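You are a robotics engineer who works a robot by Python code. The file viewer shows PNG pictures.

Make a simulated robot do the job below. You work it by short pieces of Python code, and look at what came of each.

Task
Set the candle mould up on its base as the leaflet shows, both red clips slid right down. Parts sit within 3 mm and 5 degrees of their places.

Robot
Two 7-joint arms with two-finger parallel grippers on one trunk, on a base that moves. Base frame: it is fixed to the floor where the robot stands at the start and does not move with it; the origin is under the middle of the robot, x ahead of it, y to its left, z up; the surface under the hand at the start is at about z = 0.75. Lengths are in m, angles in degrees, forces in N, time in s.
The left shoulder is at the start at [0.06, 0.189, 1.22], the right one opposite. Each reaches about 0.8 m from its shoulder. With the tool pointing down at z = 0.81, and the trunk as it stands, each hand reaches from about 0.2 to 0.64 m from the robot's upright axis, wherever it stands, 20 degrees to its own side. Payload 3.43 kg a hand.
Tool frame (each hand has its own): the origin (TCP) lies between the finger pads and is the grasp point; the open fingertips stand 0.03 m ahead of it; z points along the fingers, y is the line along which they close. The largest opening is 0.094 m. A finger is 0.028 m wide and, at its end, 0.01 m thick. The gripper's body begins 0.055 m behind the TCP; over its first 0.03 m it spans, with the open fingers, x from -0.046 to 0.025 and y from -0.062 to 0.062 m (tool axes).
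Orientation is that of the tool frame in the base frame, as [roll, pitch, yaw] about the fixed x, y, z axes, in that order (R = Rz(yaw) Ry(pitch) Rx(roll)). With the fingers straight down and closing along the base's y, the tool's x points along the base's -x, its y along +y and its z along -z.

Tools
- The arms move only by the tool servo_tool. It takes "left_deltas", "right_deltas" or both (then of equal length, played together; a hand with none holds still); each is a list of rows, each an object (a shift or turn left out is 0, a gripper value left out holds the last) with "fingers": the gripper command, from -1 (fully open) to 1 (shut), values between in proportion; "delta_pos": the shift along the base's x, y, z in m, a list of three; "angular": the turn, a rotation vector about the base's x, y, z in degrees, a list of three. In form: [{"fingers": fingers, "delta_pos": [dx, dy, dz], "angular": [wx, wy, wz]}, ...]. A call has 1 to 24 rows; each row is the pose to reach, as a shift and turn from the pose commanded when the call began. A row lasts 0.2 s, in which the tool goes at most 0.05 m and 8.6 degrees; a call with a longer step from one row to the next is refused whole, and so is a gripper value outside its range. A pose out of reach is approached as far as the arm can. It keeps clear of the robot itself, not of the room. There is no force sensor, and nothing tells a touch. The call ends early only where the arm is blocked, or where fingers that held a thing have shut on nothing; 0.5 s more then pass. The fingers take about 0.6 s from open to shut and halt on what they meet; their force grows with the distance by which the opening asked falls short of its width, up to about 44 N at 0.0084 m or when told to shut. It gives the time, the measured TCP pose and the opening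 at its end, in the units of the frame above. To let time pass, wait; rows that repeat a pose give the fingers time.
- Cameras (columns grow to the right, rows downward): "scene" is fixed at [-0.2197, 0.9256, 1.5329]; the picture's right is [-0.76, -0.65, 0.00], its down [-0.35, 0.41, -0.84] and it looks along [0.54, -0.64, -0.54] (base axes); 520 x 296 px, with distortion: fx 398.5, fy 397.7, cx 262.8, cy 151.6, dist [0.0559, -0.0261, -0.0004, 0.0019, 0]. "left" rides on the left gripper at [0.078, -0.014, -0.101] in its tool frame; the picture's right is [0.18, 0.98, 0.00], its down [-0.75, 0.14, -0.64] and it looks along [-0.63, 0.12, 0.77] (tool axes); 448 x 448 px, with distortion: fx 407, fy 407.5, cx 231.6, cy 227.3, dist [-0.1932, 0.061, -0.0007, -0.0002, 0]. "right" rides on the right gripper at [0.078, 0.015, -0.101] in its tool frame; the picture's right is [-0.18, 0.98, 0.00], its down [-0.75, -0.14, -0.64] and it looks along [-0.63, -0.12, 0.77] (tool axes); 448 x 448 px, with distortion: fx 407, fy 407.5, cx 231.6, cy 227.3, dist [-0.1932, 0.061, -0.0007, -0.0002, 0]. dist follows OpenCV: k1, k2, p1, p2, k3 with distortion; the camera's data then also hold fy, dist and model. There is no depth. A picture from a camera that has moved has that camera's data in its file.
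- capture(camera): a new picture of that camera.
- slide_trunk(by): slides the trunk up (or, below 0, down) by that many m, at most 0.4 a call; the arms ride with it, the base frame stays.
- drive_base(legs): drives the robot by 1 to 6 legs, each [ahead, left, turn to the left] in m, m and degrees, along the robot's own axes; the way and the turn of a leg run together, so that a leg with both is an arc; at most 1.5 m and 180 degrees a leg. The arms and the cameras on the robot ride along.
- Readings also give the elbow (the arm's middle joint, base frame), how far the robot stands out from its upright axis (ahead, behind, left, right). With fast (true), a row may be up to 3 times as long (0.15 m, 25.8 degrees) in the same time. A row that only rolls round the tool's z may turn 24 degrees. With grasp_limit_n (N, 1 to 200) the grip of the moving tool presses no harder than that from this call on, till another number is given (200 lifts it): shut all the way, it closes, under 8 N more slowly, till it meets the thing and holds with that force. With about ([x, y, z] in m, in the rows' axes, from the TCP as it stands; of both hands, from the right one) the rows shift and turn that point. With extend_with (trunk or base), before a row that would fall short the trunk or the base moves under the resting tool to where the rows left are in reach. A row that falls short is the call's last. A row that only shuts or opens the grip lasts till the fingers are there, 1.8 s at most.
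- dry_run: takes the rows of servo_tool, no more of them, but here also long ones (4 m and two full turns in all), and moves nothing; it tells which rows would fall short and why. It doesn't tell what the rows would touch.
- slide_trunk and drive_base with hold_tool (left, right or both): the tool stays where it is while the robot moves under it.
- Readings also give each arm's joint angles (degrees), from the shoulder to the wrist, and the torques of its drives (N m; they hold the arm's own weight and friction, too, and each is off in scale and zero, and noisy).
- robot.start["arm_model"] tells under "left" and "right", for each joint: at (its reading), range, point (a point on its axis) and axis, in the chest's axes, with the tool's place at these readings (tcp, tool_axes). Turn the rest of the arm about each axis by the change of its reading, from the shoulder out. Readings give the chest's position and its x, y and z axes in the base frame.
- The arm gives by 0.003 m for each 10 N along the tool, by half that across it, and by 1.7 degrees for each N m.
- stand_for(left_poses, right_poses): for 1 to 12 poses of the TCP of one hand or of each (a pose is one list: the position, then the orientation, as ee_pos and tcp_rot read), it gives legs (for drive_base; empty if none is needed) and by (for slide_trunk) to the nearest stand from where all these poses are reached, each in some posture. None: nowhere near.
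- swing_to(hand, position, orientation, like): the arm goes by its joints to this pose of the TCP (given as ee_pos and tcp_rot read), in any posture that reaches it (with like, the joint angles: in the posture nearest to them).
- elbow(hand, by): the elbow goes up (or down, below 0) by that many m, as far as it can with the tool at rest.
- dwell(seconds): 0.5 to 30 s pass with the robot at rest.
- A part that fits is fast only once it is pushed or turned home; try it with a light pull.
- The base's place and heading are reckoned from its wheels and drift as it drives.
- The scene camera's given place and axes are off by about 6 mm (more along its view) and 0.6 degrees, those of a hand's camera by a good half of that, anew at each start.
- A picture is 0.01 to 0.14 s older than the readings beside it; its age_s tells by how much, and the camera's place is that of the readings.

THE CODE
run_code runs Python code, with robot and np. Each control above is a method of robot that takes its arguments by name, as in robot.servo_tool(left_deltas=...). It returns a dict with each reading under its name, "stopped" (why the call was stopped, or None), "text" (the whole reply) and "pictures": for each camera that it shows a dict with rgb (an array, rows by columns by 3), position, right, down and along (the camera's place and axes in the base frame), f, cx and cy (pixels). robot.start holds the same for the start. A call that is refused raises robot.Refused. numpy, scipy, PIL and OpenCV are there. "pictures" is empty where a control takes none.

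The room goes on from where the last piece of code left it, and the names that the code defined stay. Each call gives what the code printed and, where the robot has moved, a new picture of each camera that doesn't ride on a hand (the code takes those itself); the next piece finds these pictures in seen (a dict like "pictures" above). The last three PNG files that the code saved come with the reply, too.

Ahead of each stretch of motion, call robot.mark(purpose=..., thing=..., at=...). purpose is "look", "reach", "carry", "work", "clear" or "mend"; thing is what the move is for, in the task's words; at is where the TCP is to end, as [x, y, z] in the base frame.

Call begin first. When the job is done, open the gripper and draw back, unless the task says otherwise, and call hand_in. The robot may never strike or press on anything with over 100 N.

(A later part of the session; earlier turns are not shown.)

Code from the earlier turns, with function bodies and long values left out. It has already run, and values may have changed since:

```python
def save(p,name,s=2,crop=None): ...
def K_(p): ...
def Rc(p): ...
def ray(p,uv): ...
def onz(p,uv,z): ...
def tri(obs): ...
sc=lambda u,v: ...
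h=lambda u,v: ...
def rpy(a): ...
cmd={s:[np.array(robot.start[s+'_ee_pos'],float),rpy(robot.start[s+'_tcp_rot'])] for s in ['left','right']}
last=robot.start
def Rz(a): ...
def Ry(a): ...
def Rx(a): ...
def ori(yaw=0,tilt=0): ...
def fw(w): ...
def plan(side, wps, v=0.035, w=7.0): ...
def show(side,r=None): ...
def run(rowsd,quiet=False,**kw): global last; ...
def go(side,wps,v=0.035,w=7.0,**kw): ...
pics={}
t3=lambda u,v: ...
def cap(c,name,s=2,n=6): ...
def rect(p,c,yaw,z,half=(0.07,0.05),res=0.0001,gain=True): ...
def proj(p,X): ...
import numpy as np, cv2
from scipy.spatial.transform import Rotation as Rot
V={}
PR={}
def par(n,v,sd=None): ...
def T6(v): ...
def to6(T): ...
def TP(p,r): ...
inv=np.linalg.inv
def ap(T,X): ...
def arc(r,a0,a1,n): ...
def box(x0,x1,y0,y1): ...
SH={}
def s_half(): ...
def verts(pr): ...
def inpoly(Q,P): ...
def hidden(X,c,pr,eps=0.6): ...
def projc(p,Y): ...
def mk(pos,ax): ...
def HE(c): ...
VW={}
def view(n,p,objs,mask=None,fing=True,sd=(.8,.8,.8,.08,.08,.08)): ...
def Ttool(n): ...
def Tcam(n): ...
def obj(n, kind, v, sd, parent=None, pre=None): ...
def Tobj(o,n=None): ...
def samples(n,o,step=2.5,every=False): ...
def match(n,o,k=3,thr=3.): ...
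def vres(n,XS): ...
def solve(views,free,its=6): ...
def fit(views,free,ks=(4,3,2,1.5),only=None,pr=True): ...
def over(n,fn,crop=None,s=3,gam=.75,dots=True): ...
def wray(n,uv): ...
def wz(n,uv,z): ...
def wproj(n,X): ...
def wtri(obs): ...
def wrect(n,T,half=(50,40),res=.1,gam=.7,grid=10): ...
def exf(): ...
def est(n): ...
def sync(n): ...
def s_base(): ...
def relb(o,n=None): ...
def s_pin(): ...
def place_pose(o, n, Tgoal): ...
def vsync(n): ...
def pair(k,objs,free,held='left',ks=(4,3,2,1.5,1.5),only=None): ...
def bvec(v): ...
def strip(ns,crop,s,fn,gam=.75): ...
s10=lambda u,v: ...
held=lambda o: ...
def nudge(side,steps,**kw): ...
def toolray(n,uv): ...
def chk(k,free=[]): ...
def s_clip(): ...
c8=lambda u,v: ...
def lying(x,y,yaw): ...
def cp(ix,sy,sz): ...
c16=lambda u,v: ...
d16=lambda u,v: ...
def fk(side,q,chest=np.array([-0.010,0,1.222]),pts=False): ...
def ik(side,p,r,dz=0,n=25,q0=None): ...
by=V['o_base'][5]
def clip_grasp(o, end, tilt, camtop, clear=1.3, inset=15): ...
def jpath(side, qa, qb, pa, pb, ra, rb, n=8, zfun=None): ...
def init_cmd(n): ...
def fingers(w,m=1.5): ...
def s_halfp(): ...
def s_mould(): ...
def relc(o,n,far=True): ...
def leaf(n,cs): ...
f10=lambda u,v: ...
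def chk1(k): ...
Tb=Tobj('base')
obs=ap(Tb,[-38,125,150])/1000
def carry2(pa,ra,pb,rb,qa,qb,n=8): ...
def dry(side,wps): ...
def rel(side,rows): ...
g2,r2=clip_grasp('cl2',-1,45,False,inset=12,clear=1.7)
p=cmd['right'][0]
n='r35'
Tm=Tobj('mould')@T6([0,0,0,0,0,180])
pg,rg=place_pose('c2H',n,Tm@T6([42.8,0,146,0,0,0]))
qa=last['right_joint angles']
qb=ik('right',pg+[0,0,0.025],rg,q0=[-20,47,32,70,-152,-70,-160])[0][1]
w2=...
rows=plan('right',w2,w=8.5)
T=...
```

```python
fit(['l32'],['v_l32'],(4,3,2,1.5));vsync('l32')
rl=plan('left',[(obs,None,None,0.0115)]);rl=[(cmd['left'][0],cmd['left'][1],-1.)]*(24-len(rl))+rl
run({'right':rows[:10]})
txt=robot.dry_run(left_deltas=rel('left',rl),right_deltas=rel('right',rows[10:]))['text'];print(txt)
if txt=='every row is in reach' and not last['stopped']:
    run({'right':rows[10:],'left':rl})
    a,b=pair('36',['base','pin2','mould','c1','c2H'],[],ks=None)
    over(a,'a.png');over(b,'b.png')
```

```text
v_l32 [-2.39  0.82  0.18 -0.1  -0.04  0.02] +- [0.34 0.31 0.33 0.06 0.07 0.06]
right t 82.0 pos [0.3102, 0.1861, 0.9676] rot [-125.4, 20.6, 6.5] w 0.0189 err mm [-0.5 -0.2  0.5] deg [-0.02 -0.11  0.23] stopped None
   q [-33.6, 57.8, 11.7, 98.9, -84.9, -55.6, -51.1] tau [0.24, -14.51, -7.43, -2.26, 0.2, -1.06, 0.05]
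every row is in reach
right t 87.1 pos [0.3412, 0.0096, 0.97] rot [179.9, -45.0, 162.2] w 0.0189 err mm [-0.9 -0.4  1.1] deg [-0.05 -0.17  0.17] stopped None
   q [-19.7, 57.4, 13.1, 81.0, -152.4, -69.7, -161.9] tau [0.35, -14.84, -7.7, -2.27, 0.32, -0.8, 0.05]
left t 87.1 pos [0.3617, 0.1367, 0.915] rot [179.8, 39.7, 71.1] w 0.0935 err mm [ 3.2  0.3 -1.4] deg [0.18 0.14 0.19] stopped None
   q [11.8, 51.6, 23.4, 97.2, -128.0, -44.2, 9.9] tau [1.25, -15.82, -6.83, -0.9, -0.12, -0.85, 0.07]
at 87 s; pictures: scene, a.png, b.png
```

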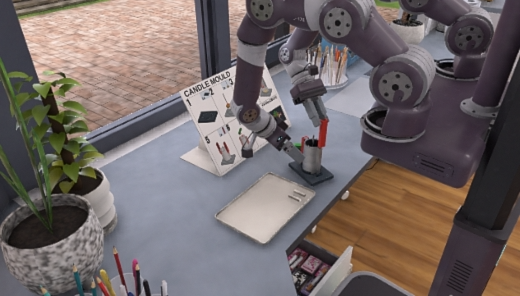

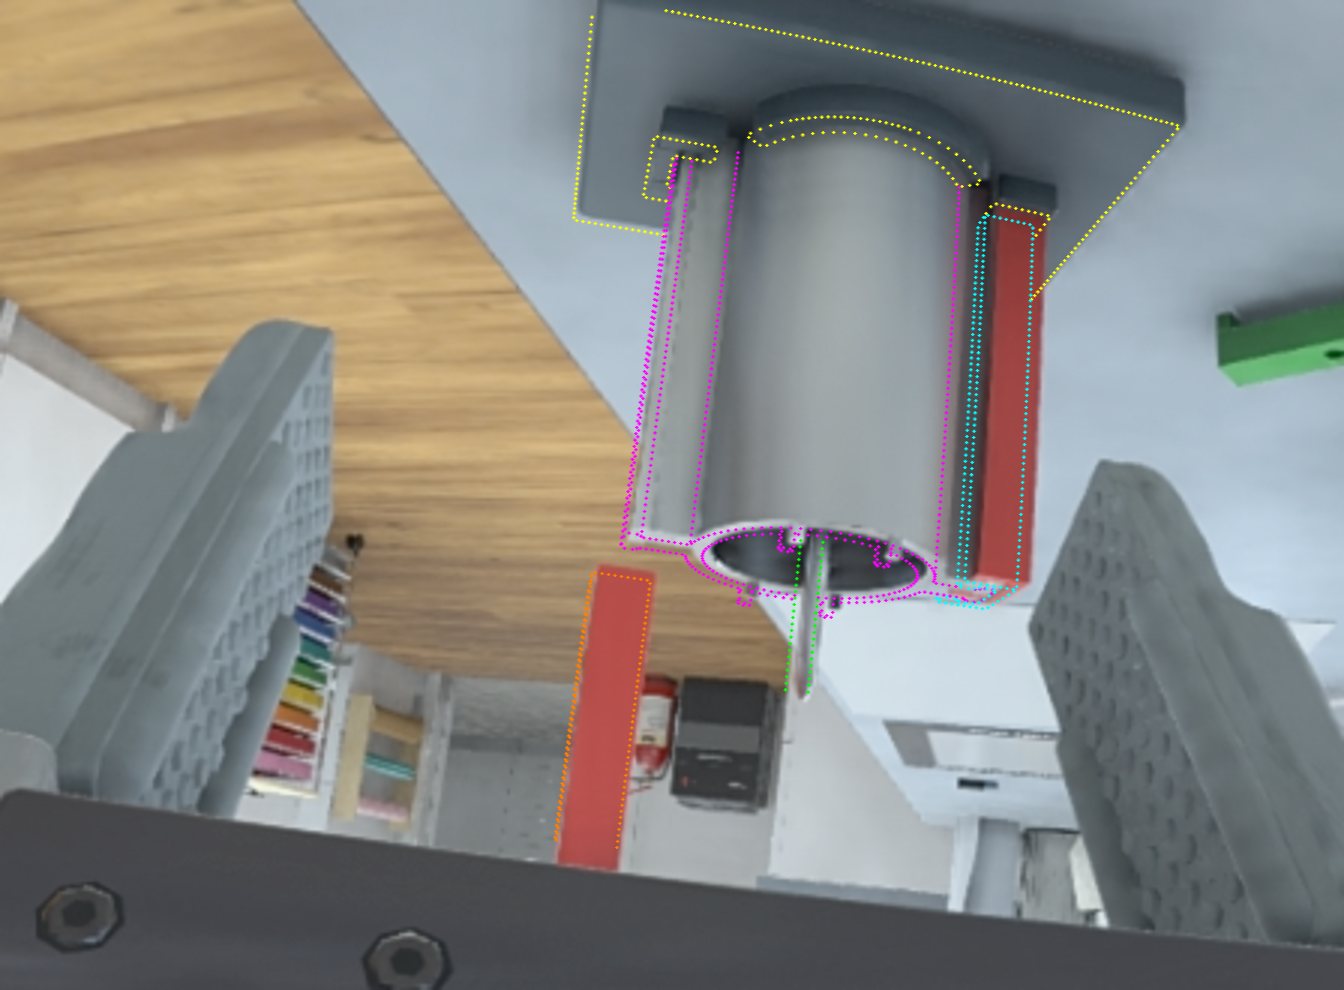

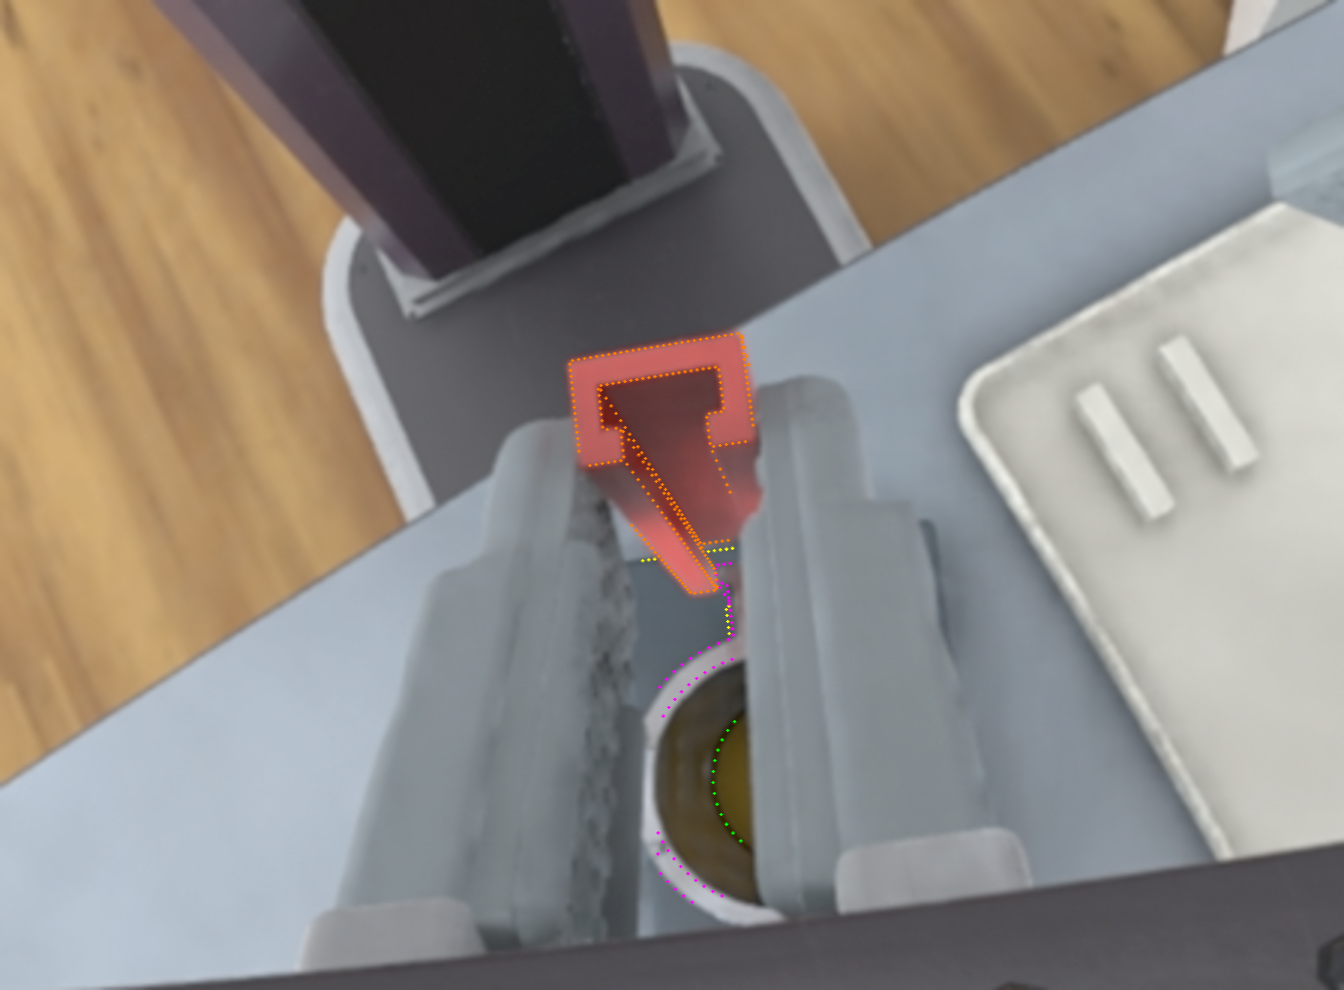

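```python
def relc(o,n,far=True):
    Tm=Tobj('mould')@T6([0,0,0,0,0,0 if far else 180]);Tc=Tobj(o,n)
    return to6(inv(Tm@T6([42.8,0,100,0,0,0]))@Tc@T6([0,0,-46,0,0,0]))
V['o_mould'][:]=[-0.2,0.5,1.2,0,0,0.05];PR['o_mould'][0][:]=V['o_mould'];PR['o_mould'][1][:]=[.4,.4,.1,1e-3,1e-3,.3]
FM=[np.array([t3(*u) for u in P_]) for P_ in ([(480,410),(566,410),(578,472),(604,500),(640,620),(645,700),(641,950),(300,990)],[(756,370),(870,370),(1050,900),(752,930),(742,660),(737,530),(752,500)])]
def chk2(k,new=True):
    a,b=pair(k,['base','pin2','mould','c1','c2H'],[],ks=None) if new else ('l'+k,'r'+k)
    for n in(a,b): PR['v_'+n][1][:3]=1.3;VW[n]['skip']=['pin2']
    if new: init_cmd(a);init_cmd(b)
    VW[b]['fing']=False;VW[b]['mask']=FM;VW[b]['skip']=['pin2','base']
    fit([a],['v_'+a],(5,4,3,2),only=['base','mould','c1'],pr=False)
    fit([a,b],['v_'+a,'v_'+b],(3,2),pr=False)
    fit([a,b],['v_'+a,'v_'+b,'o_c2H','o_mould','o_c1'],(2,1.5,1.5))
    print('clip',relc('c2H',b,False));return a,b
a,b=chk2('36',False)
over(a,'a.png',(175,150,350,240),8);over(b,'b.png',(195,160,275,315),8);
```

```text
v_l36 [-2.13 -0.76  1.96  0.   -0.06  0.06] +- [0.22 0.21 0.22 0.06 0.07 0.06]
v_r36 [-1.02 -0.25  1.33  0.01 -0.03 -0.01] +- [0.31 0.29 0.36 0.08 0.07 0.08]
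o_c2H [-0.11 -0.3   0.33  0.2   0.02  0.32] +- [0.11 0.08 0.38 0.09 0.1  0.26]
o_mould [0.11 0.6  1.24 0.   0.   0.01] +- [0.11 0.23 0.09 0.   0.   0.17]
o_c1 [42.64 -0.82 53.84 -0.17 -0.17 -1.18] +- [0.35 0.76 0.39 0.48 0.22 0.93]
clip [ 1.5492  1.4706 10.1565 -0.1224  0.1974  0.8981]
at 87 s; pictures: a.png, b.png
```

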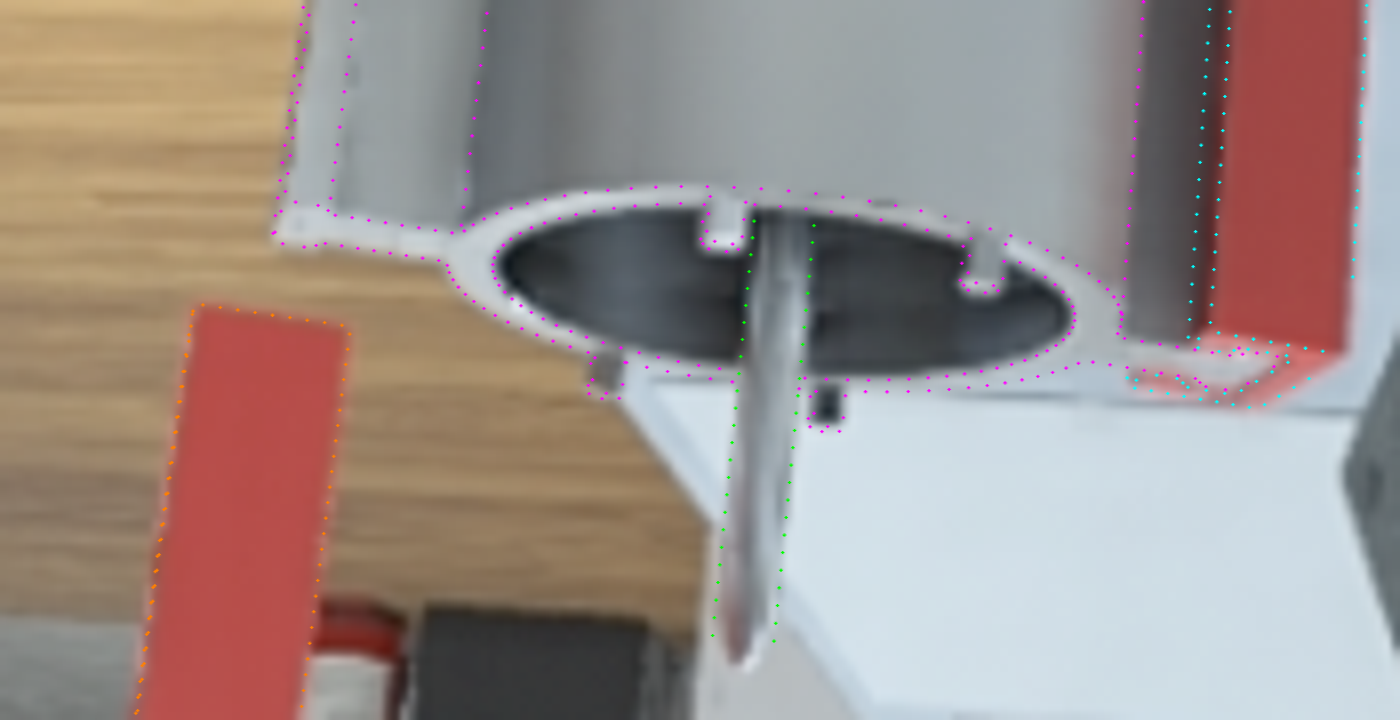

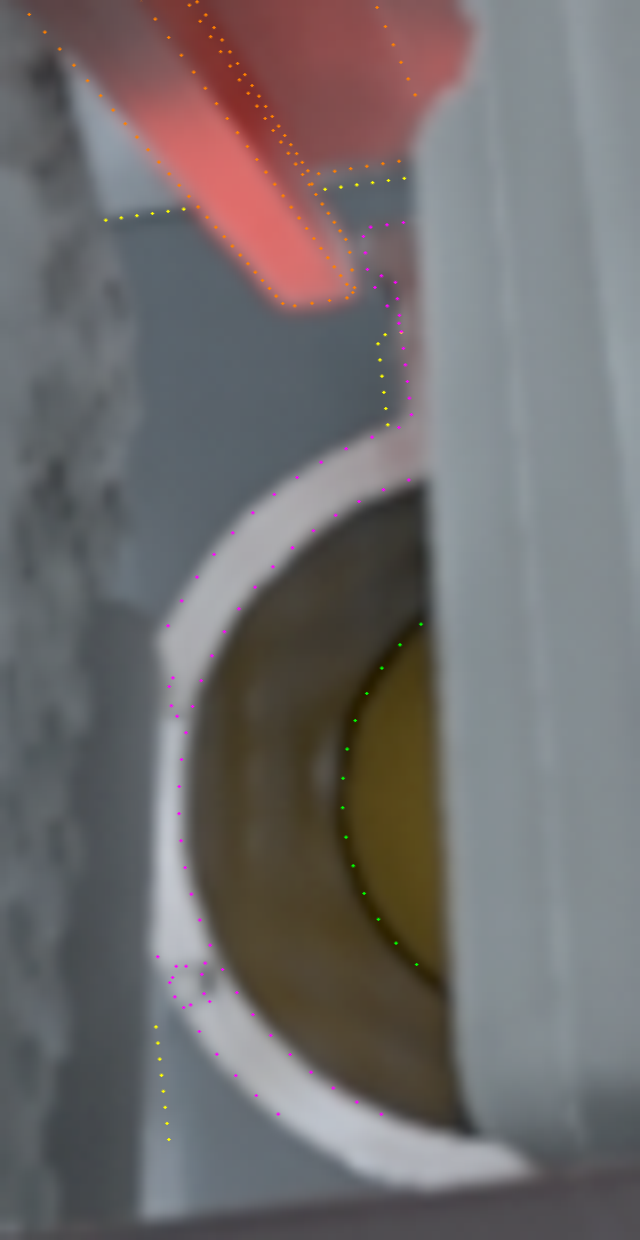

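```python
vsync(a);vsync(b)
nudge('right',[(0.9,0.9,-3.5),(1.35,1.3,-6.5),(1.35,1.3,-8.3)])
a,b=chk2('37')
over(a,'a.png',(175,150,350,240),7);over(b,'b.png',(195,160,275,260),9);
```

```text
right t 88.1 pos [0.3426, 0.0112, 0.961] rot [180.0, -45.0, 162.1] w 0.0189 err mm [ 0.5  0.4 -0.8] deg [-0.12 -0.1  -0.02] stopped None
   q [-19.7, 59.1, 13.0, 79.5, -152.4, -69.6, -161.9] tau [0.59, -14.68, -7.73, -2.37, 0.24, -0.79, 0.08]
v_l37 [-2.2  -0.77  2.28 -0.04 -0.06  0.07] +- [0.23 0.22 0.23 0.06 0.07 0.06]
v_r37 [ 0.91 -0.59  1.8   0.02  0.05 -0.01] +- [0.3  0.31 0.37 0.08 0.07 0.08]
o_c2H [-0.32 -0.4   0.94  0.17 -0.02  0.74] +- [0.11 0.08 0.38 0.09 0.1  0.26]
o_mould [ 0.13  0.68  1.24  0.    0.   -0.  ] +- [0.11 0.23 0.09 0.   0.   0.18]
o_c1 [42.65 -0.9  53.84 -0.17 -0.14 -1.29] +- [0.34 0.75 0.38 0.48 0.22 0.93]
clip [-0.8666 -0.3034  1.6703 -0.1647  0.2852  1.2492]
at 88 s; pictures: scene, a.png, b.png
```

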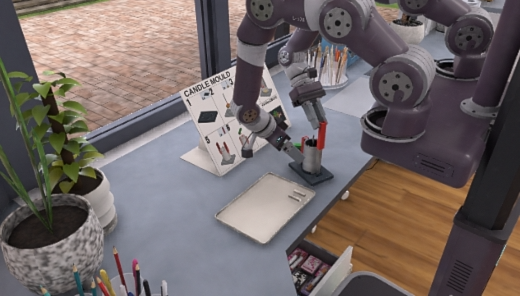

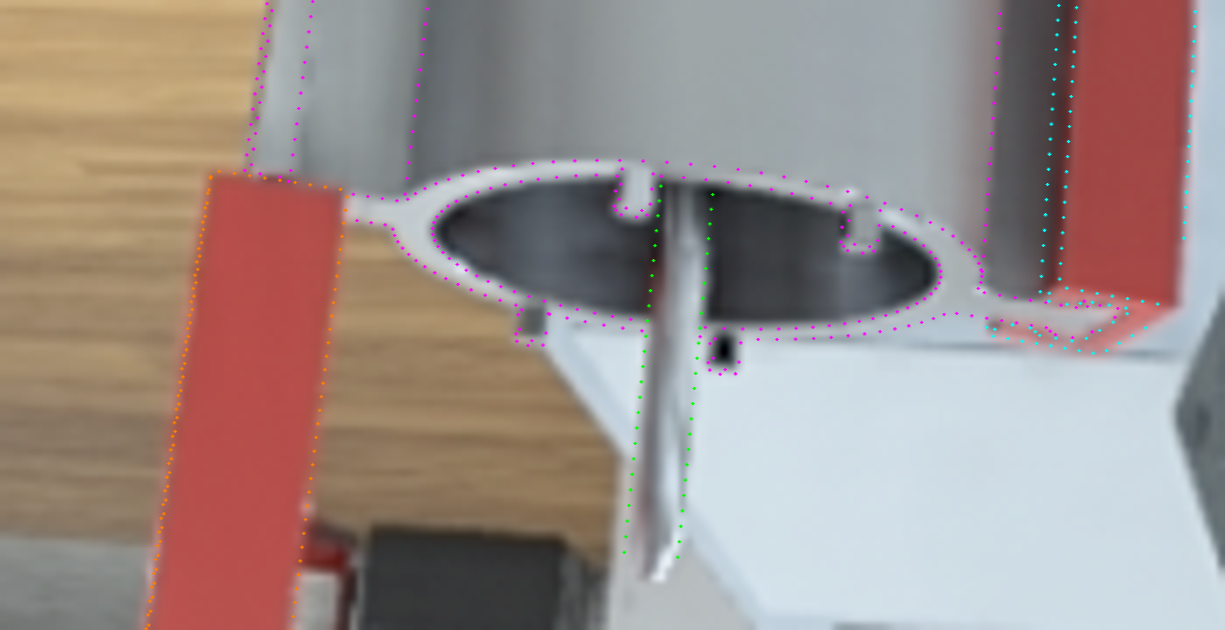

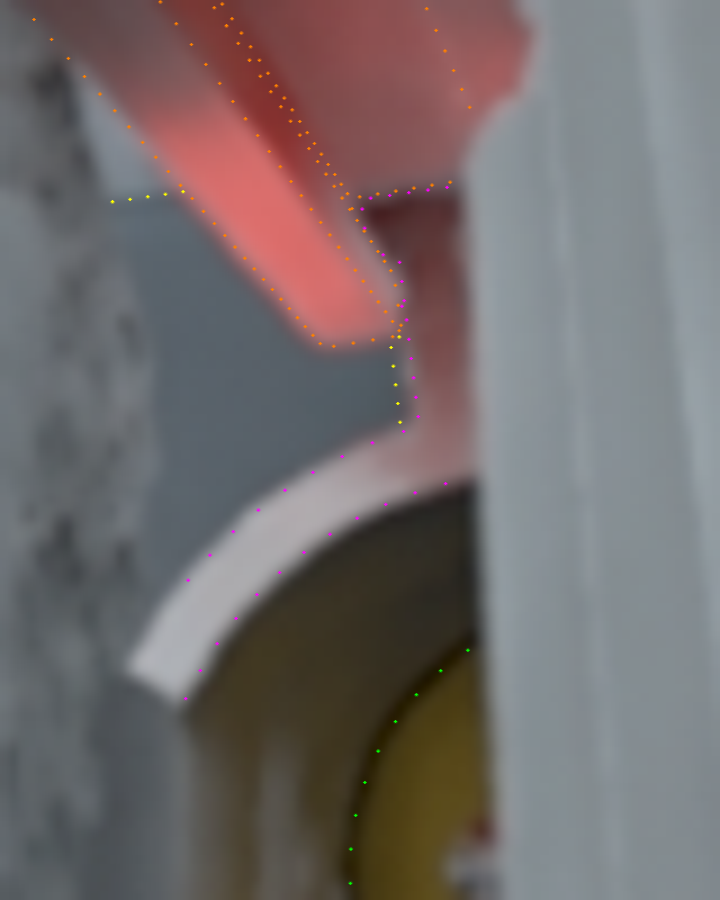

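```python
vsync(b)
nudge('right',[(-0.7,-0.2,-0.4)])
a,b=chk2('38')
over(b,'b.png',(195,160,275,260),9);
```

```text
right t 88.6 pos [0.3425, 0.0111, 0.9612] rot [179.8, -44.9, 162.0] w 0.0189 err mm [0.4 0.1 0.6] deg [ 0.   -0.12 -0.17] stopped None
   q [-19.7, 59.0, 13.1, 79.7, -152.4, -69.4, -162.0] tau [0.3, -15.04, -7.55, -2.28, 0.27, -0.83, 0.06]
v_l38 [-2.16 -0.73  2.25 -0.03 -0.07  0.08] +- [0.23 0.22 0.23 0.06 0.07 0.06]
v_r38 [ 0.22 -0.82  0.86  0.02  0.03 -0.01] +- [0.3  0.3  0.36 0.08 0.07 0.08]
o_c2H [-0.32 -0.39  1.04  0.2  -0.06  0.62] +- [0.11 0.08 0.38 0.09 0.1  0.25]
o_mould [ 0.1   0.66  1.23  0.    0.   -0.01] +- [0.11 0.23 0.09 0.   0.   0.18]
o_c1 [42.7  -0.89 53.81 -0.18 -0.14 -1.25] +- [0.34 0.75 0.38 0.48 0.22 0.94]
clip [-0.1986  0.4377  1.1465 -0.0983  0.264   1.2056]
at 89 s; pictures: scene, b.png
```

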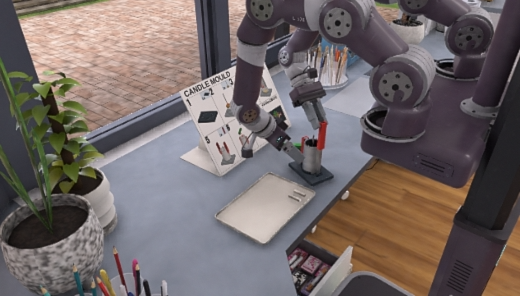

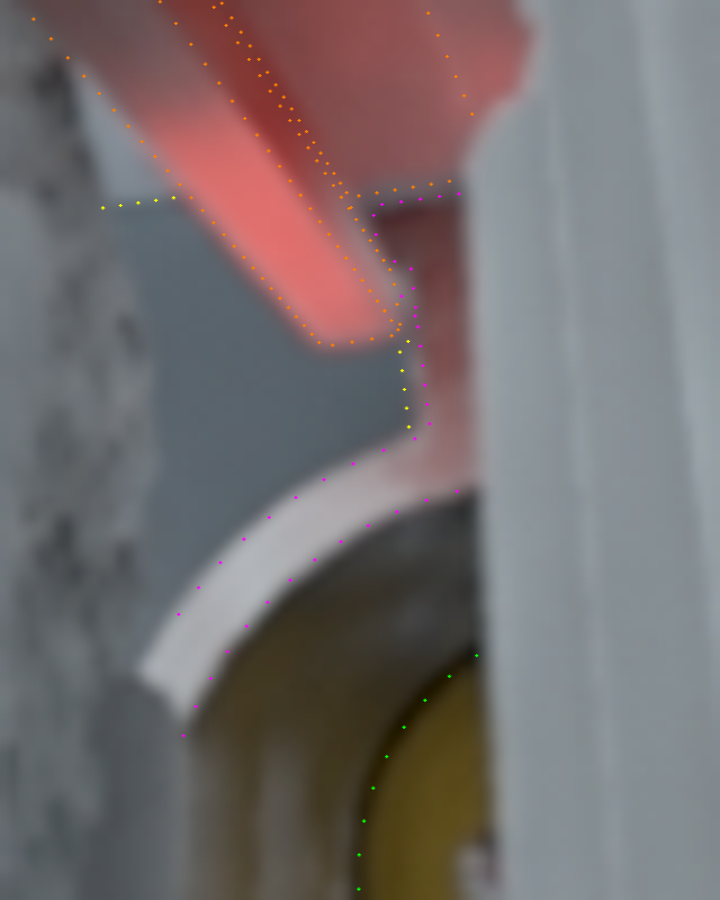

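```python
vsync(b)
nudge('right',[(0,0.12,-1.0),(0,0.12,-2.6),(0,0.12,-4.6)])
a,b=chk2('39')
over(a,'a.png',(175,150,350,240),7);
```

```text
right t 89.5 pos [0.3427, 0.0102, 0.9564] rot [180.0, -44.9, 162.0] w 0.0189 err mm [ 0.7 -0.5  0.6] deg [-0.09 -0.07 -0.1 ] stopped None
   q [-19.7, 59.7, 13.1, 79.0, -152.4, -69.4, -162.0] tau [0.3, -15.07, -7.52, -2.22, 0.28, -0.77, 0.04]
v_l39 [-2.2  -0.81  2.27 -0.04 -0.07  0.08] +- [0.23 0.22 0.23 0.06 0.07 0.06]
v_r39 [-1.42  0.8   0.5   0.01  0.04 -0.02] +- [0.3  0.31 0.37 0.08 0.07 0.08]
o_c2H [-0.25 -0.36  0.91  0.23 -0.1   0.63] +- [0.11 0.08 0.39 0.09 0.1  0.25]
o_mould [0.11 0.63 1.23 0.   0.   0.04] +- [0.11 0.23 0.09 0.   0.   0.18]
o_c1 [42.68 -0.95 53.82 -0.17 -0.15 -1.31] +- [0.34 0.75 0.38 0.48 0.22 0.94]
clip [-0.7143 -0.3934 -2.7159 -0.0489  0.1495  1.0594]
at 90 s; pictures: scene, a.png
```

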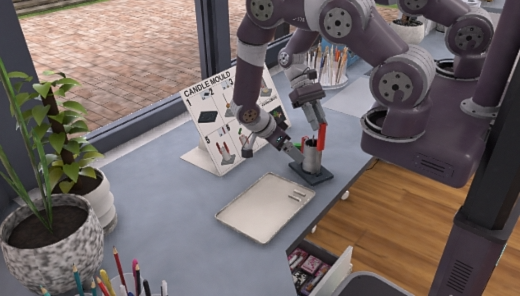

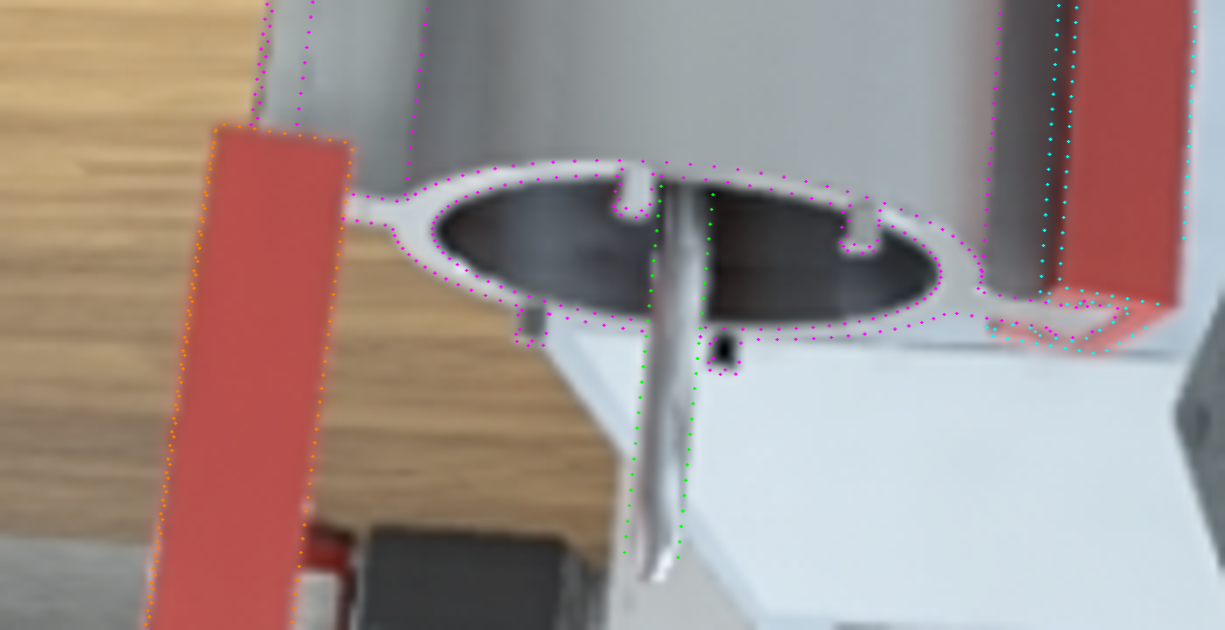

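```python
vsync(b)
zc=ap(inv(Tobj('mould'))@Ttool(b),[-13.8,0,30])[2];D=zc-103.5;print(zc,D)
robot.mark(purpose='work',thing='second red clip',at=list(cmd['right'][0]+bvec([-0.4,-0.2,-D])))
nudge('right',[(-0.4*min(1,3*f),-0.2*min(1,3*f),-D*f) for f in (0.07,0.18,0.31,0.45,0.59,0.73,0.85,0.94,1)])
a,b=pair('40',['base','pin2','mould','c1','c2H'],[],ks=None)
V['v_'+a]=V['v_l39'].copy();init_cmd(b)
over(a,'a.png',(150,20,400,310),4);save(pics[b],'b.png',2)
```

```text
158.01809784761141 54.518097847611415
right t 91.6 pos [0.3432, 0.0103, 0.9034] rot [180.0, -44.9, 162.0] w 0.0189 err mm [ 0.7 -0.8  1.3] deg [-0.1  -0.14 -0.  ] stopped None
   q [-19.8, 68.2, 13.7, 72.8, -151.8, -66.8, -163.4] tau [0.38, -15.41, -7.34, -2.01, 0.38, -0.78, 0.02]
at 92 s; pictures: scene, a.png, b.png
```

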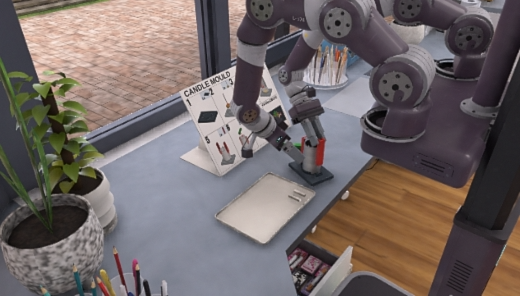

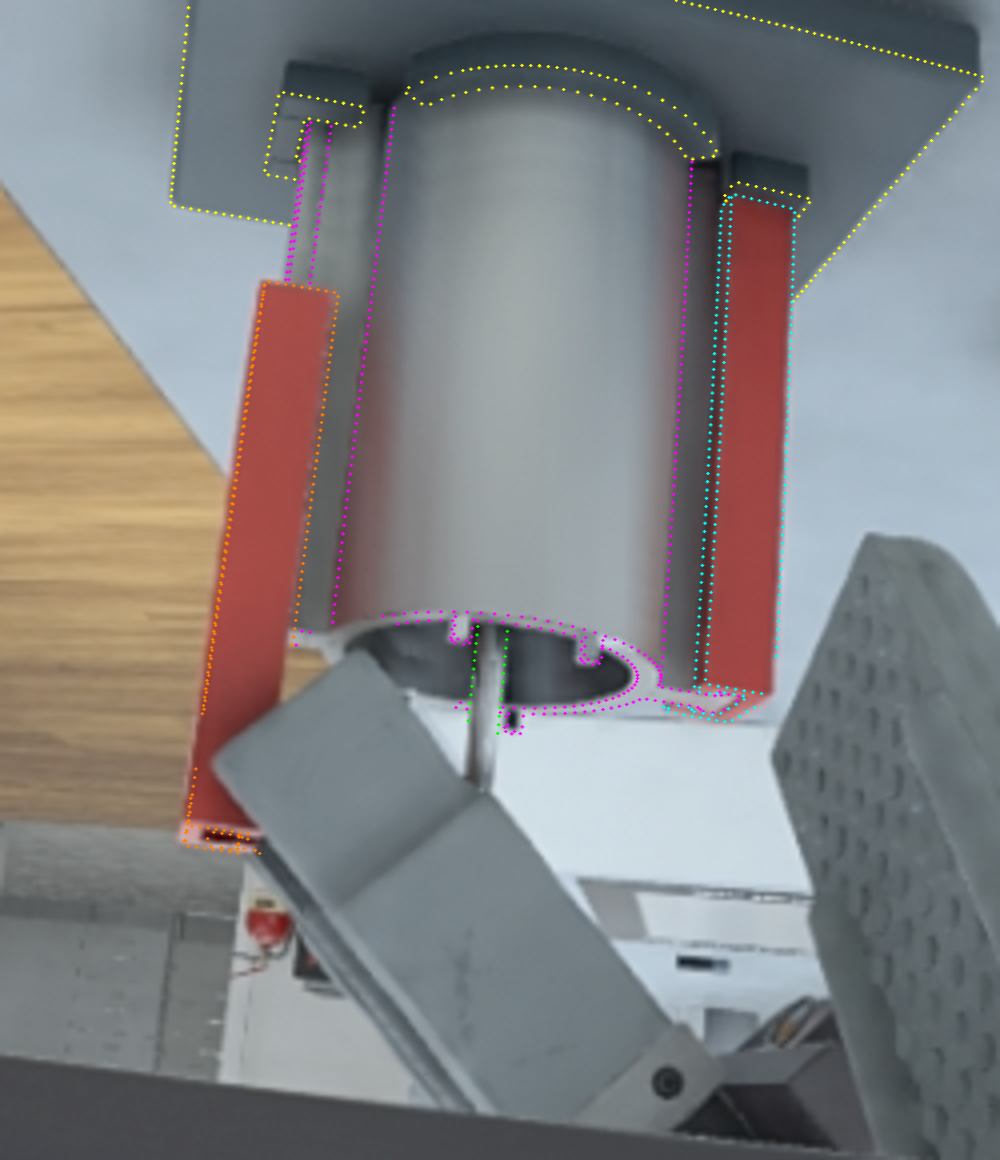

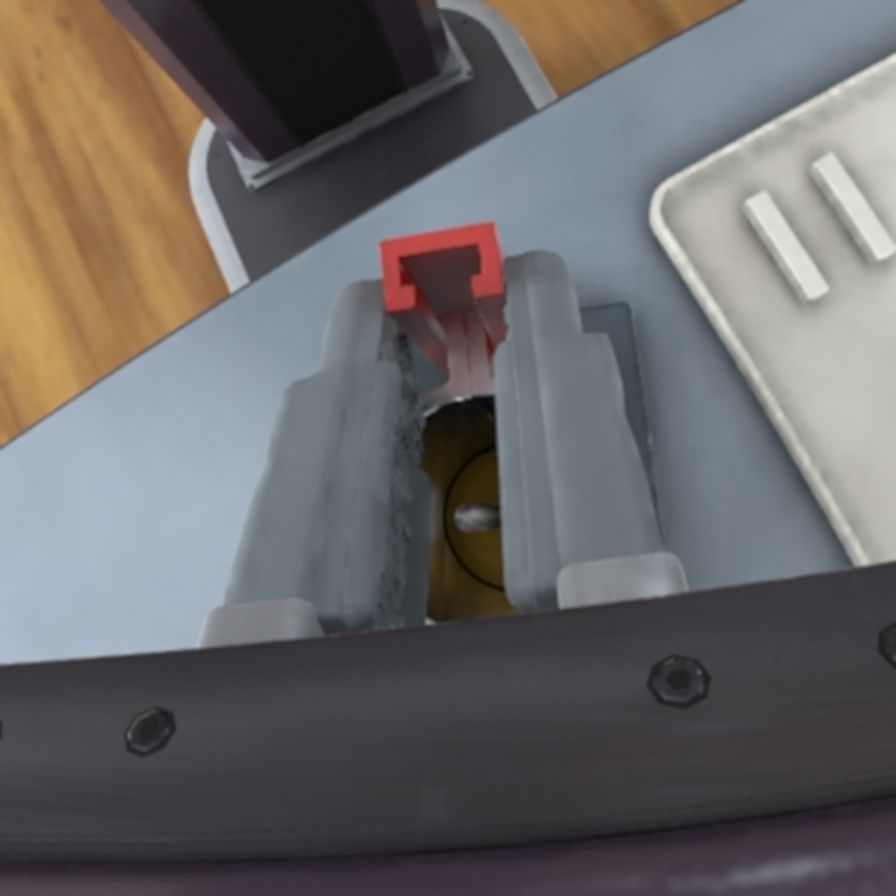

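```python
go('right',[(None,None,fw(0.026))])
obj('c2','clip',[42.8,0,54,0,0,0],[1,1,60,1,1,2],'mould',T6([0,0,0,0,0,180]))
a,b=pair('41',['base','pin2','mould','c1','c2'],[],ks=None)
V['v_'+a]=V['v_l39'].copy();PR['v_'+a][1][:3]=1.3;VW[a]['skip']=['pin2']
fit([a],['v_'+a],(3,2),pr=False)
fit([a],['v_'+a,'o_c1','o_c2','o_mould'],(2,1.5,1.5))
over(a,'a.png',(150,20,400,310),3)
par('d_bar',[7.6,35,29,9,7,3.3],[1.5,3,2,3,3,1])
def s_bar():
    w,L,Li,t,hl,rh=V['d_bar']
    return [(box(-w,w,-L,L),0,t,'tv'),(box(-w,w,-Li,Li),0,.01,'b'),(box(-w,w,Li,L),-hl,0,'bv'),(box(-w,w,-L,-Li),-hl,0,'bv'),(arc(rh,0,360,17)[:-1],t,t+.01,'t')]
SH['bar']=s_bar
X,e=wtri([('r0',h(522,340)),('l3',t3(469,745)),('r12',t3(90,441)),('r27',t3(153,142)),('l32',h(697,257))]);print(X,e)
for n,uvs in [('r0',[h(466,306),h(487,288),h(575,368),h(555,384)]),('r27',[t3(126,32),t3(210,43),t3(177,229),t3(108,221)])]:
    print([np.round(wz(n,u,X[2]),1) for u in uvs])
strip(['l32'],(310,95,390,145),12,'b.png')
```

```text
right t 92.4 pos [0.3435, 0.01, 0.9037] rot [179.9, -44.9, 162.1] w 0.026 err mm [ 1.  -1.1  1.6] deg [-0.03 -0.16  0.03] stopped None
   q [-19.8, 68.1, 13.8, 72.9, -151.8, -66.6, -163.4] tau [0.52, -14.93, -7.31, -2.11, 0.22, -0.84, 0.09]
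v_l41 [-2.22 -0.71  2.1  -0.03 -0.04  0.05] +- [0.24 0.23 0.26 0.06 0.07 0.06]
o_c1 [43.1  -0.71 53.84 -0.11 -0.12 -1.11] +- [0.34 0.76 0.38 0.48 0.22 0.95]
o_c2 [42.67  0.34 54.09  0.25  0.03  1.29] +- [0.11 0.77 0.37 0.48 0.11 0.37]
o_mould [-0.36  0.36  1.24  0.    0.    0.14] +- [0.13 0.26 0.09 0.   0.   0.21]
[492.252 -72.918 770.153] [array([-0.3, -0.3]), array([0.4, 0. ]), array([0.2, 0.4]), array([-0.6,  0.1]), array([-0.1, -0.2])]
[array([467.2, -97.9, 770.2]), array([458.8, -85.6, 770.2]), array([515.4, -46.8, 770.2]), array([524. , -58.7, 770.2])]
[array([469. , -98.9, 770.2]), array([459.6, -86.4, 770.2]), array([514.2, -46.4, 770.2]), array([523. , -59.8, 770.2])]
at 92 s; pictures: scene, a.png, b.png
```

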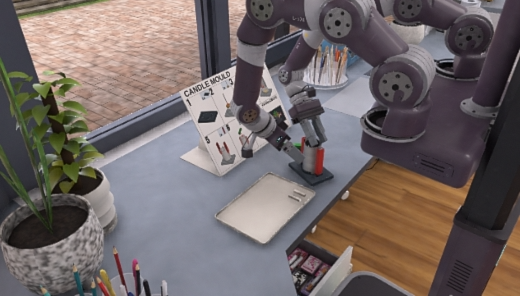

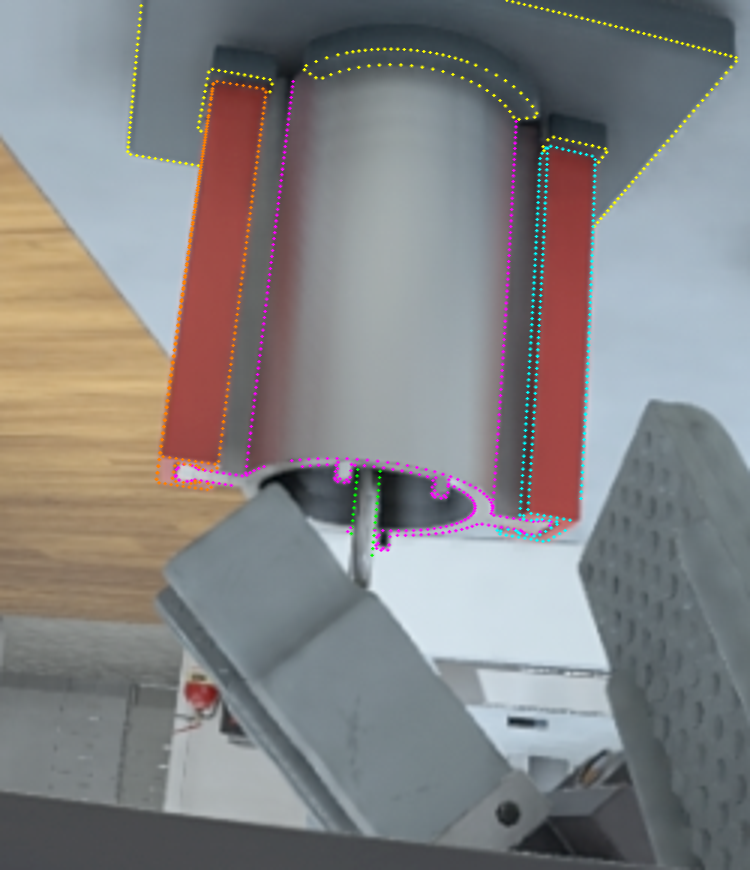

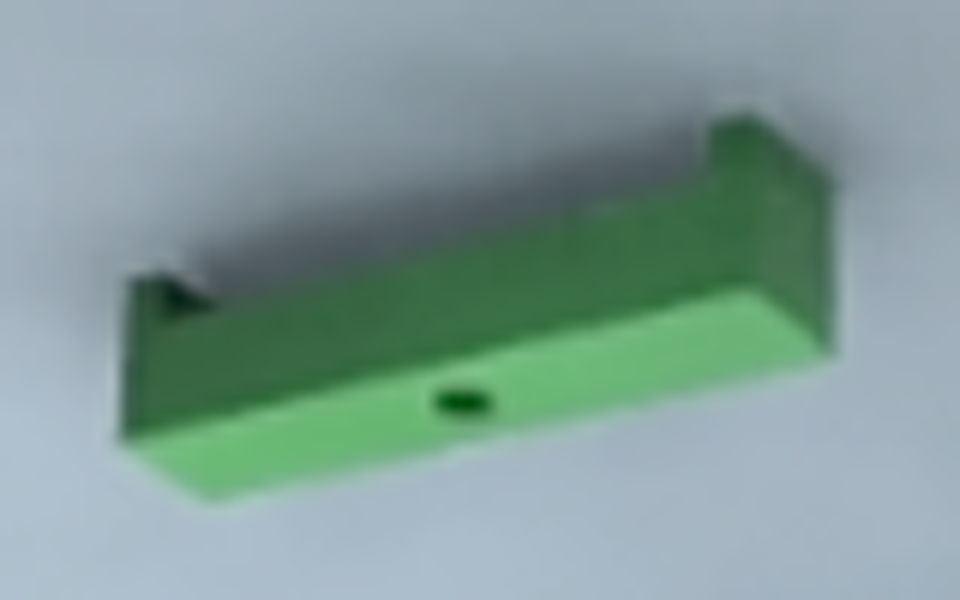

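```python
par('d_bar',[7.7,33.8,29,12,6.5,3.3],[1.5,3,2,3,3,1])
obj('bar0','bar',[492,-72.9,758.2,0,0,-54.5],[5,5,3,1e-3,1e-3,4])
BV=['r0','r3','l3','r12','r27','l32','l36']
for n in BV:
    if 'bar0' not in VW[n]['objs']: VW[n]['objs'].append('bar0')
fit(BV,['o_bar0','d_bar'],(2.5,2,1.5,1.5),only=['bar0'])
over('l32','a.png',(310,95,390,145),12);over('l3','b.png',(110,195,190,275),10)
vsync('l41');sync('r41')
pr_=cmd['right'][0]
out=np.array([0.29,-0.23,1.0])
wr=[(pr_+bvec([0,0,12]),None,fw(0.04)),(pr_+bvec([3,0,50]),None,fw(0.06),0.02),(pr_+bvec([10,-60,80]),ori(by-8,-43),-1),(out,ori(by-32,-40),None)]
print(dry('right',wr),ik('right',out,ori(by-32,-40),q0=last['right_joint angles']))
print(wz('s1',(325,83),755),wz('s1',(302,40),950))
```

```text
o_bar0 [492.16 -72.88 758.14   0.     0.   -53.94] +- [0.09 0.06 0.22 0.   0.   0.12]
d_bar [ 7.93 33.95 29.35 11.76  5.74  2.77] +- [0.05 0.11 0.39 0.22 0.29 0.12]
every row is in reach [(2, array([  24.,    8.,   69.,   74., -162.,  -66., -167.]))]
[ 716.9267 -641.5619  755.    ] [ 835.2823 -598.0195  950.    ]
at 92 s; pictures: scene, a.png, b.png
```

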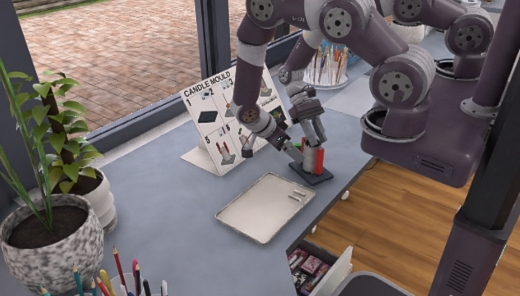

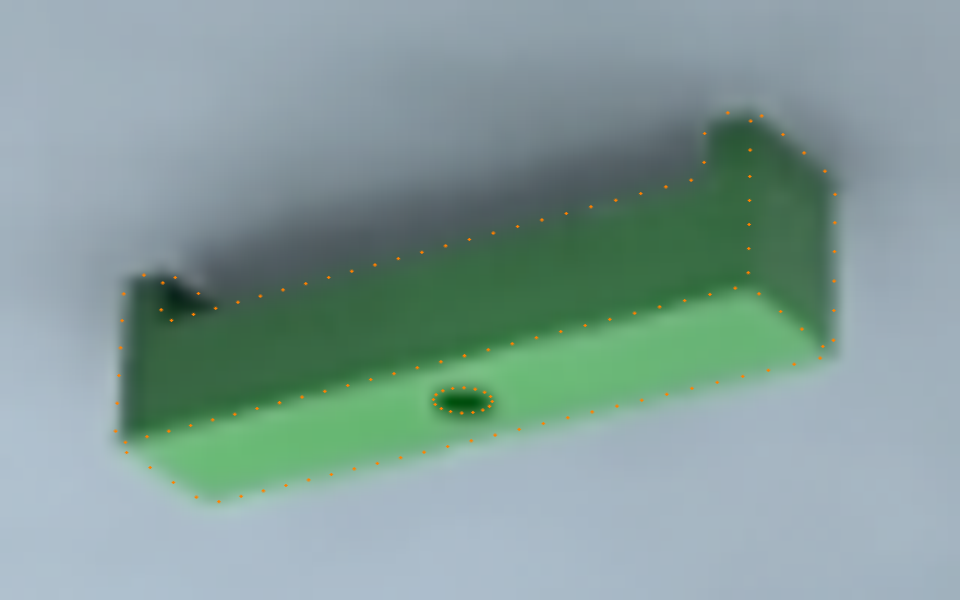

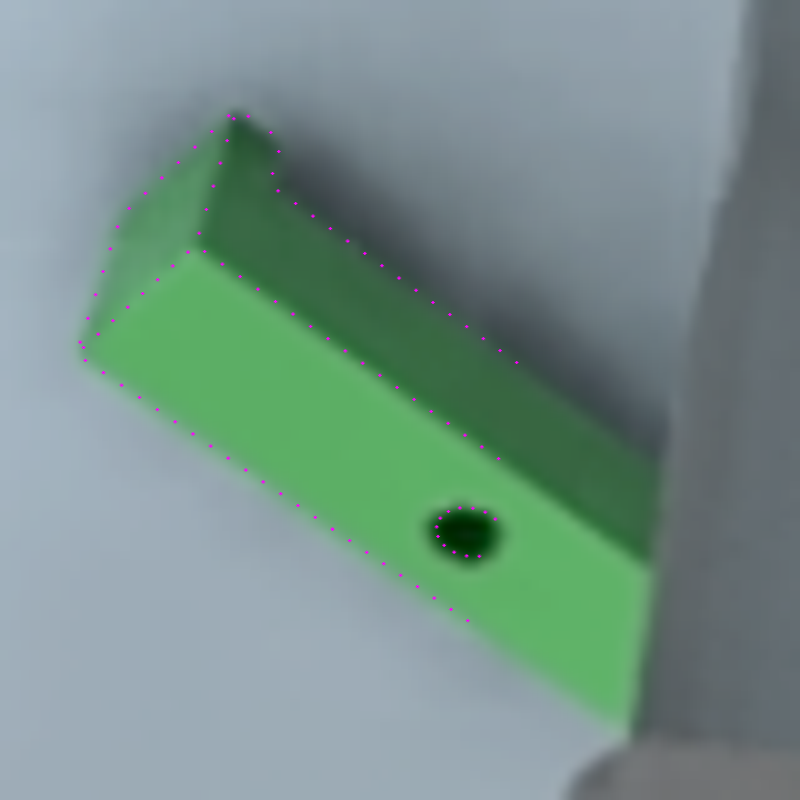

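```python
rq=fk('right',[20,52,14,86,-142,-62,-152]);print(rq[0],rq[1].as_euler('xyz',degrees=True))
r0_=cmd['right'][1]
wr=[(pr_+bvec([0,0,12]),None,fw(0.04)),(pr_+bvec([3,0,50]),None,fw(0.06),0.02),(pr_+bvec([10,-55,72]),Rot.from_rotvec(0.22*(rq[1]*r0_.inv()).as_rotvec())*r0_,-1),(rq[0],rq[1],None)]
def bar_grasp():
    T=Tobj('bar0');r=ori(V['o_bar0'][5]-90,20)
    return (ap(T,[0,12,1.2])-r.apply([13.8,0,30]))/1000,r
g3,r3_=bar_grasp();print(g3,ik('left',g3,r3_,q0=[-25,60,20,70,-145,-40,30]))
pl=cmd['left'][0]
wl=[(pl+[0.04,-0.02,0.02],ori(by-98,35),fw(0.08)),([0.475,0.02,0.92],ori(by-117,25),fw(0.05)),(g3+[0,0.01,0.075],r3_,fw(0.034)),(g3+[0,0,0.03],None,fw(0.032),0.016)]
rr=plan('right',wr);rl=plan('left',wl);print(len(rr),len(rl))
rl=[(pl,cmd['left'][1],-1.)]*8+rl;rr+= [rr[-1]]*(len(rl)-len(rr))
print(robot.dry_run(left_deltas=rel('left',rl),right_deltas=rel('right',rr))['text'])
for P_,R_,g in rl[8:]:
    T=inv(Tb)@TP(P_,R_);w_=(1-g)*23.5+10;print(np.round(ap(T,[[0,-w_,30],[100,-14,-100],[25,-62,-55],[-46,-62,-55]])).ravel(),np.round(ap(TP(P_,R_),[[100,-14,-115],[0,0,-205]])).ravel())
T=TP(g3,r3_);print(ap(T,[[100,-14,-115],[90,10,-90],[25,62,-55],[0,0,-205]]))
print(wtri([('r0',h(345,488)),('l27',t3(349,139))]),wtri([('r0',h(517,467)),('l27',t3(638,146))]))
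for n in('r1','r2'): view(n,pics[n],[])
f3=lambda u,v:(447-((u+.5)/3-.5),447-((v+.5)/3-.5));f4=lambda u,v:(447-((u+.5)/4-.5),259-((v+.5)/4-.5))
print(wtri([('r1',f3(644,1126)),('r2',f4(1055,203)),('l27',t3(940,560))]),wtri([('r1',f3(325,1179)),('r2',f4(577,272))]),wtri([('r2',f4(160,1008)),('l1',t3(466,461))]))
```

```text
[ 0.4375 -0.2084  0.9769] [-177.7442  -42.1599  102.5653]
[ 0.4997 -0.0674  0.7923] [(3, array([ -23.,  103.,   -2.,   26., -161.,  -65.,   49.]))]
12 12
every row is in reach
[-70. 108. 134. -19. 263. 177. -74. 180. 187. -78. 123. 230.] [ 424.  269.  955.  426.  241. 1088.]
[-45. 109. 144.  12. 259. 193. -47. 179. 199. -56. 122. 240.] [ 453.  255.  972.  452.  221. 1103.]
[-16.  97. 139.  49. 240. 195. -17. 165. 197. -30. 107. 235.] [ 482.  224.  974.  475.  187. 1104.]
[ 13.  84. 135.  86. 220. 197.  14. 151. 196.  -5.  93. 231.] [ 510.  193.  977.  496.  152. 1105.]
[ 43.  71. 130. 122. 199. 200.  44. 136. 194.  20.  78. 227.] [ 538.  161.  979.  517.  116. 1106.]
[ 73.  57. 126. 157. 177. 202.  75. 121. 193.  46.  64. 223.] [ 565.  127.  982.  537.   81. 1106.]
[ 92.  36. 108. 179. 151. 188.  94. 100. 176.  62.  43. 205.] [ 577.   96.  968.  544.   48. 1091.]
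[111.  15.  90. 200. 125. 174. 113.  78. 160.  77.  23. 186.] [ 588.   64.  955.  550.   16. 1075.]
[130.  -6.  73. 220.  99. 161. 132.  57. 144.  93.   2. 168.] [ 599.   32.  941.  556.  -16. 1060.]
[131. -10.  58. 221.  96. 146. 133.  54. 129.  94.  -1. 153.] [ 599.   29.  926.  556.  -19. 1045.]
[133. -13.  43. 223.  93. 131. 134.  51. 114.  95.  -4. 138.] [ 599.   26.  911.  556.  -23. 1030.]
[134. -16.  28. 224.  90. 116. 135.  47.  99.  96.  -7. 123.] [ 599.   22.  896.  556.  -26. 1015.]
[[599.1996  22.3732 866.1176]
 [598.8169  -7.5929 846.0454]
 [570.3683 -92.6287 835.3875]
 [556.3578 -26.137  984.8919]]
(array([ 589.1483, -198.7159,  756.387 ]), [array([-0.3, -0.2]), array([0.4, 0.3])]) (array([584.1424, -89.1984, 764.2372]), [array([-0.9, -0.5]), array([1.1, 0.8])])
(array([637.9807,  14.8649, 878.4606]), [array([1.3, 1.1]), array([-0.6, -1.2]), array([-0.7, -0.2])]) (array([628.1986, 113.7822, 880.4464]), [array([0.5, 1.3]), array([-0.5, -1.5])]) (array([559.0162, 219.9012, 756.4779]), [array([ 0.1, -0.3]), array([-0.1,  0.3])])
at 92 s; pictures: scene
```

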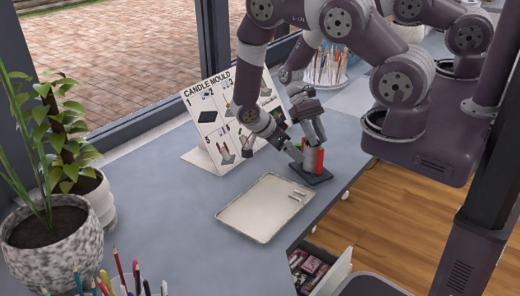

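```python
def bar_grasp():
    T=Tobj('bar0');r=ori(V['o_bar0'][5]+90,0)
    return (ap(T,[0,0,2.0])-r.apply([0,0,30]))/1000,r
g3,r3_=bar_grasp()
qb=ik('right',g3+[0,0,0.06],r3_,q0=[-15,70,5,80,0,25,-20])[0][1];print(g3,qb)
p1=pr_+bvec([3,0,48]);qa=np.array(last['right_joint angles'])+[0,-8,0,6,0,-2,1]
wr=[(pr_+bvec([0,0,12]),None,fw(0.034)),(p1,None,None,0.02)]+jpath('right',qa,qb,p1,g3+[0,0,0.06],r0_,r3_,38,lambda t:np.array([0.0,-0.035,0.055])*np.sin(np.pi*t**0.8))+[(g3+[0,0,0.028],None,None,0.012)]
rows=plan('right',wr,w=8.5);print(len(rows),dry('right',wr[:2]+wr[3::2]+wr[-1:]))
for P_,R_,g in rows[::2]:
    T=inv(Tb)@TP(P_,R_);print(np.round(ap(T,[[0,0,30],[100,14,-100],[-75,0,-70]])).ravel(),np.round(ap(T,[[25,62,-55],[25,-62,-55],[-46,62,-55],[-46,-62,-55]])[:,2].min()),np.round(ap(TP(P_,R_),[[100,14,-115],[0,0,-205]])).ravel())
```

```text
[ 0.4922 -0.0729  0.7901] [-15.  68.   7.  82.  -0.  23. -21.]
Traceback (most recent call last):
  File "code75", line 9, in <module>
    rows=plan('right',wr,w=8.5);print(len(rows),dry('right',wr[:2]+wr[3::2]+wr[-1:]))
                                                ~~~^^^^^^^^^^^^^^^^^^^^^^^^^^^^^^^^^
  File "code60", line 5, in dry
    return robot.dry_run(**{side+'_deltas':rel(side,rows)})['text']
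           ~~~~~~~~~~~~~^^^^^^^^^^^^^^^^^^^^^^^^^^^^^^^^^^^
Refused: the rows must be a list of 1 to 24 entries
at 92 s; pictures: none, as the robot has not moved
```

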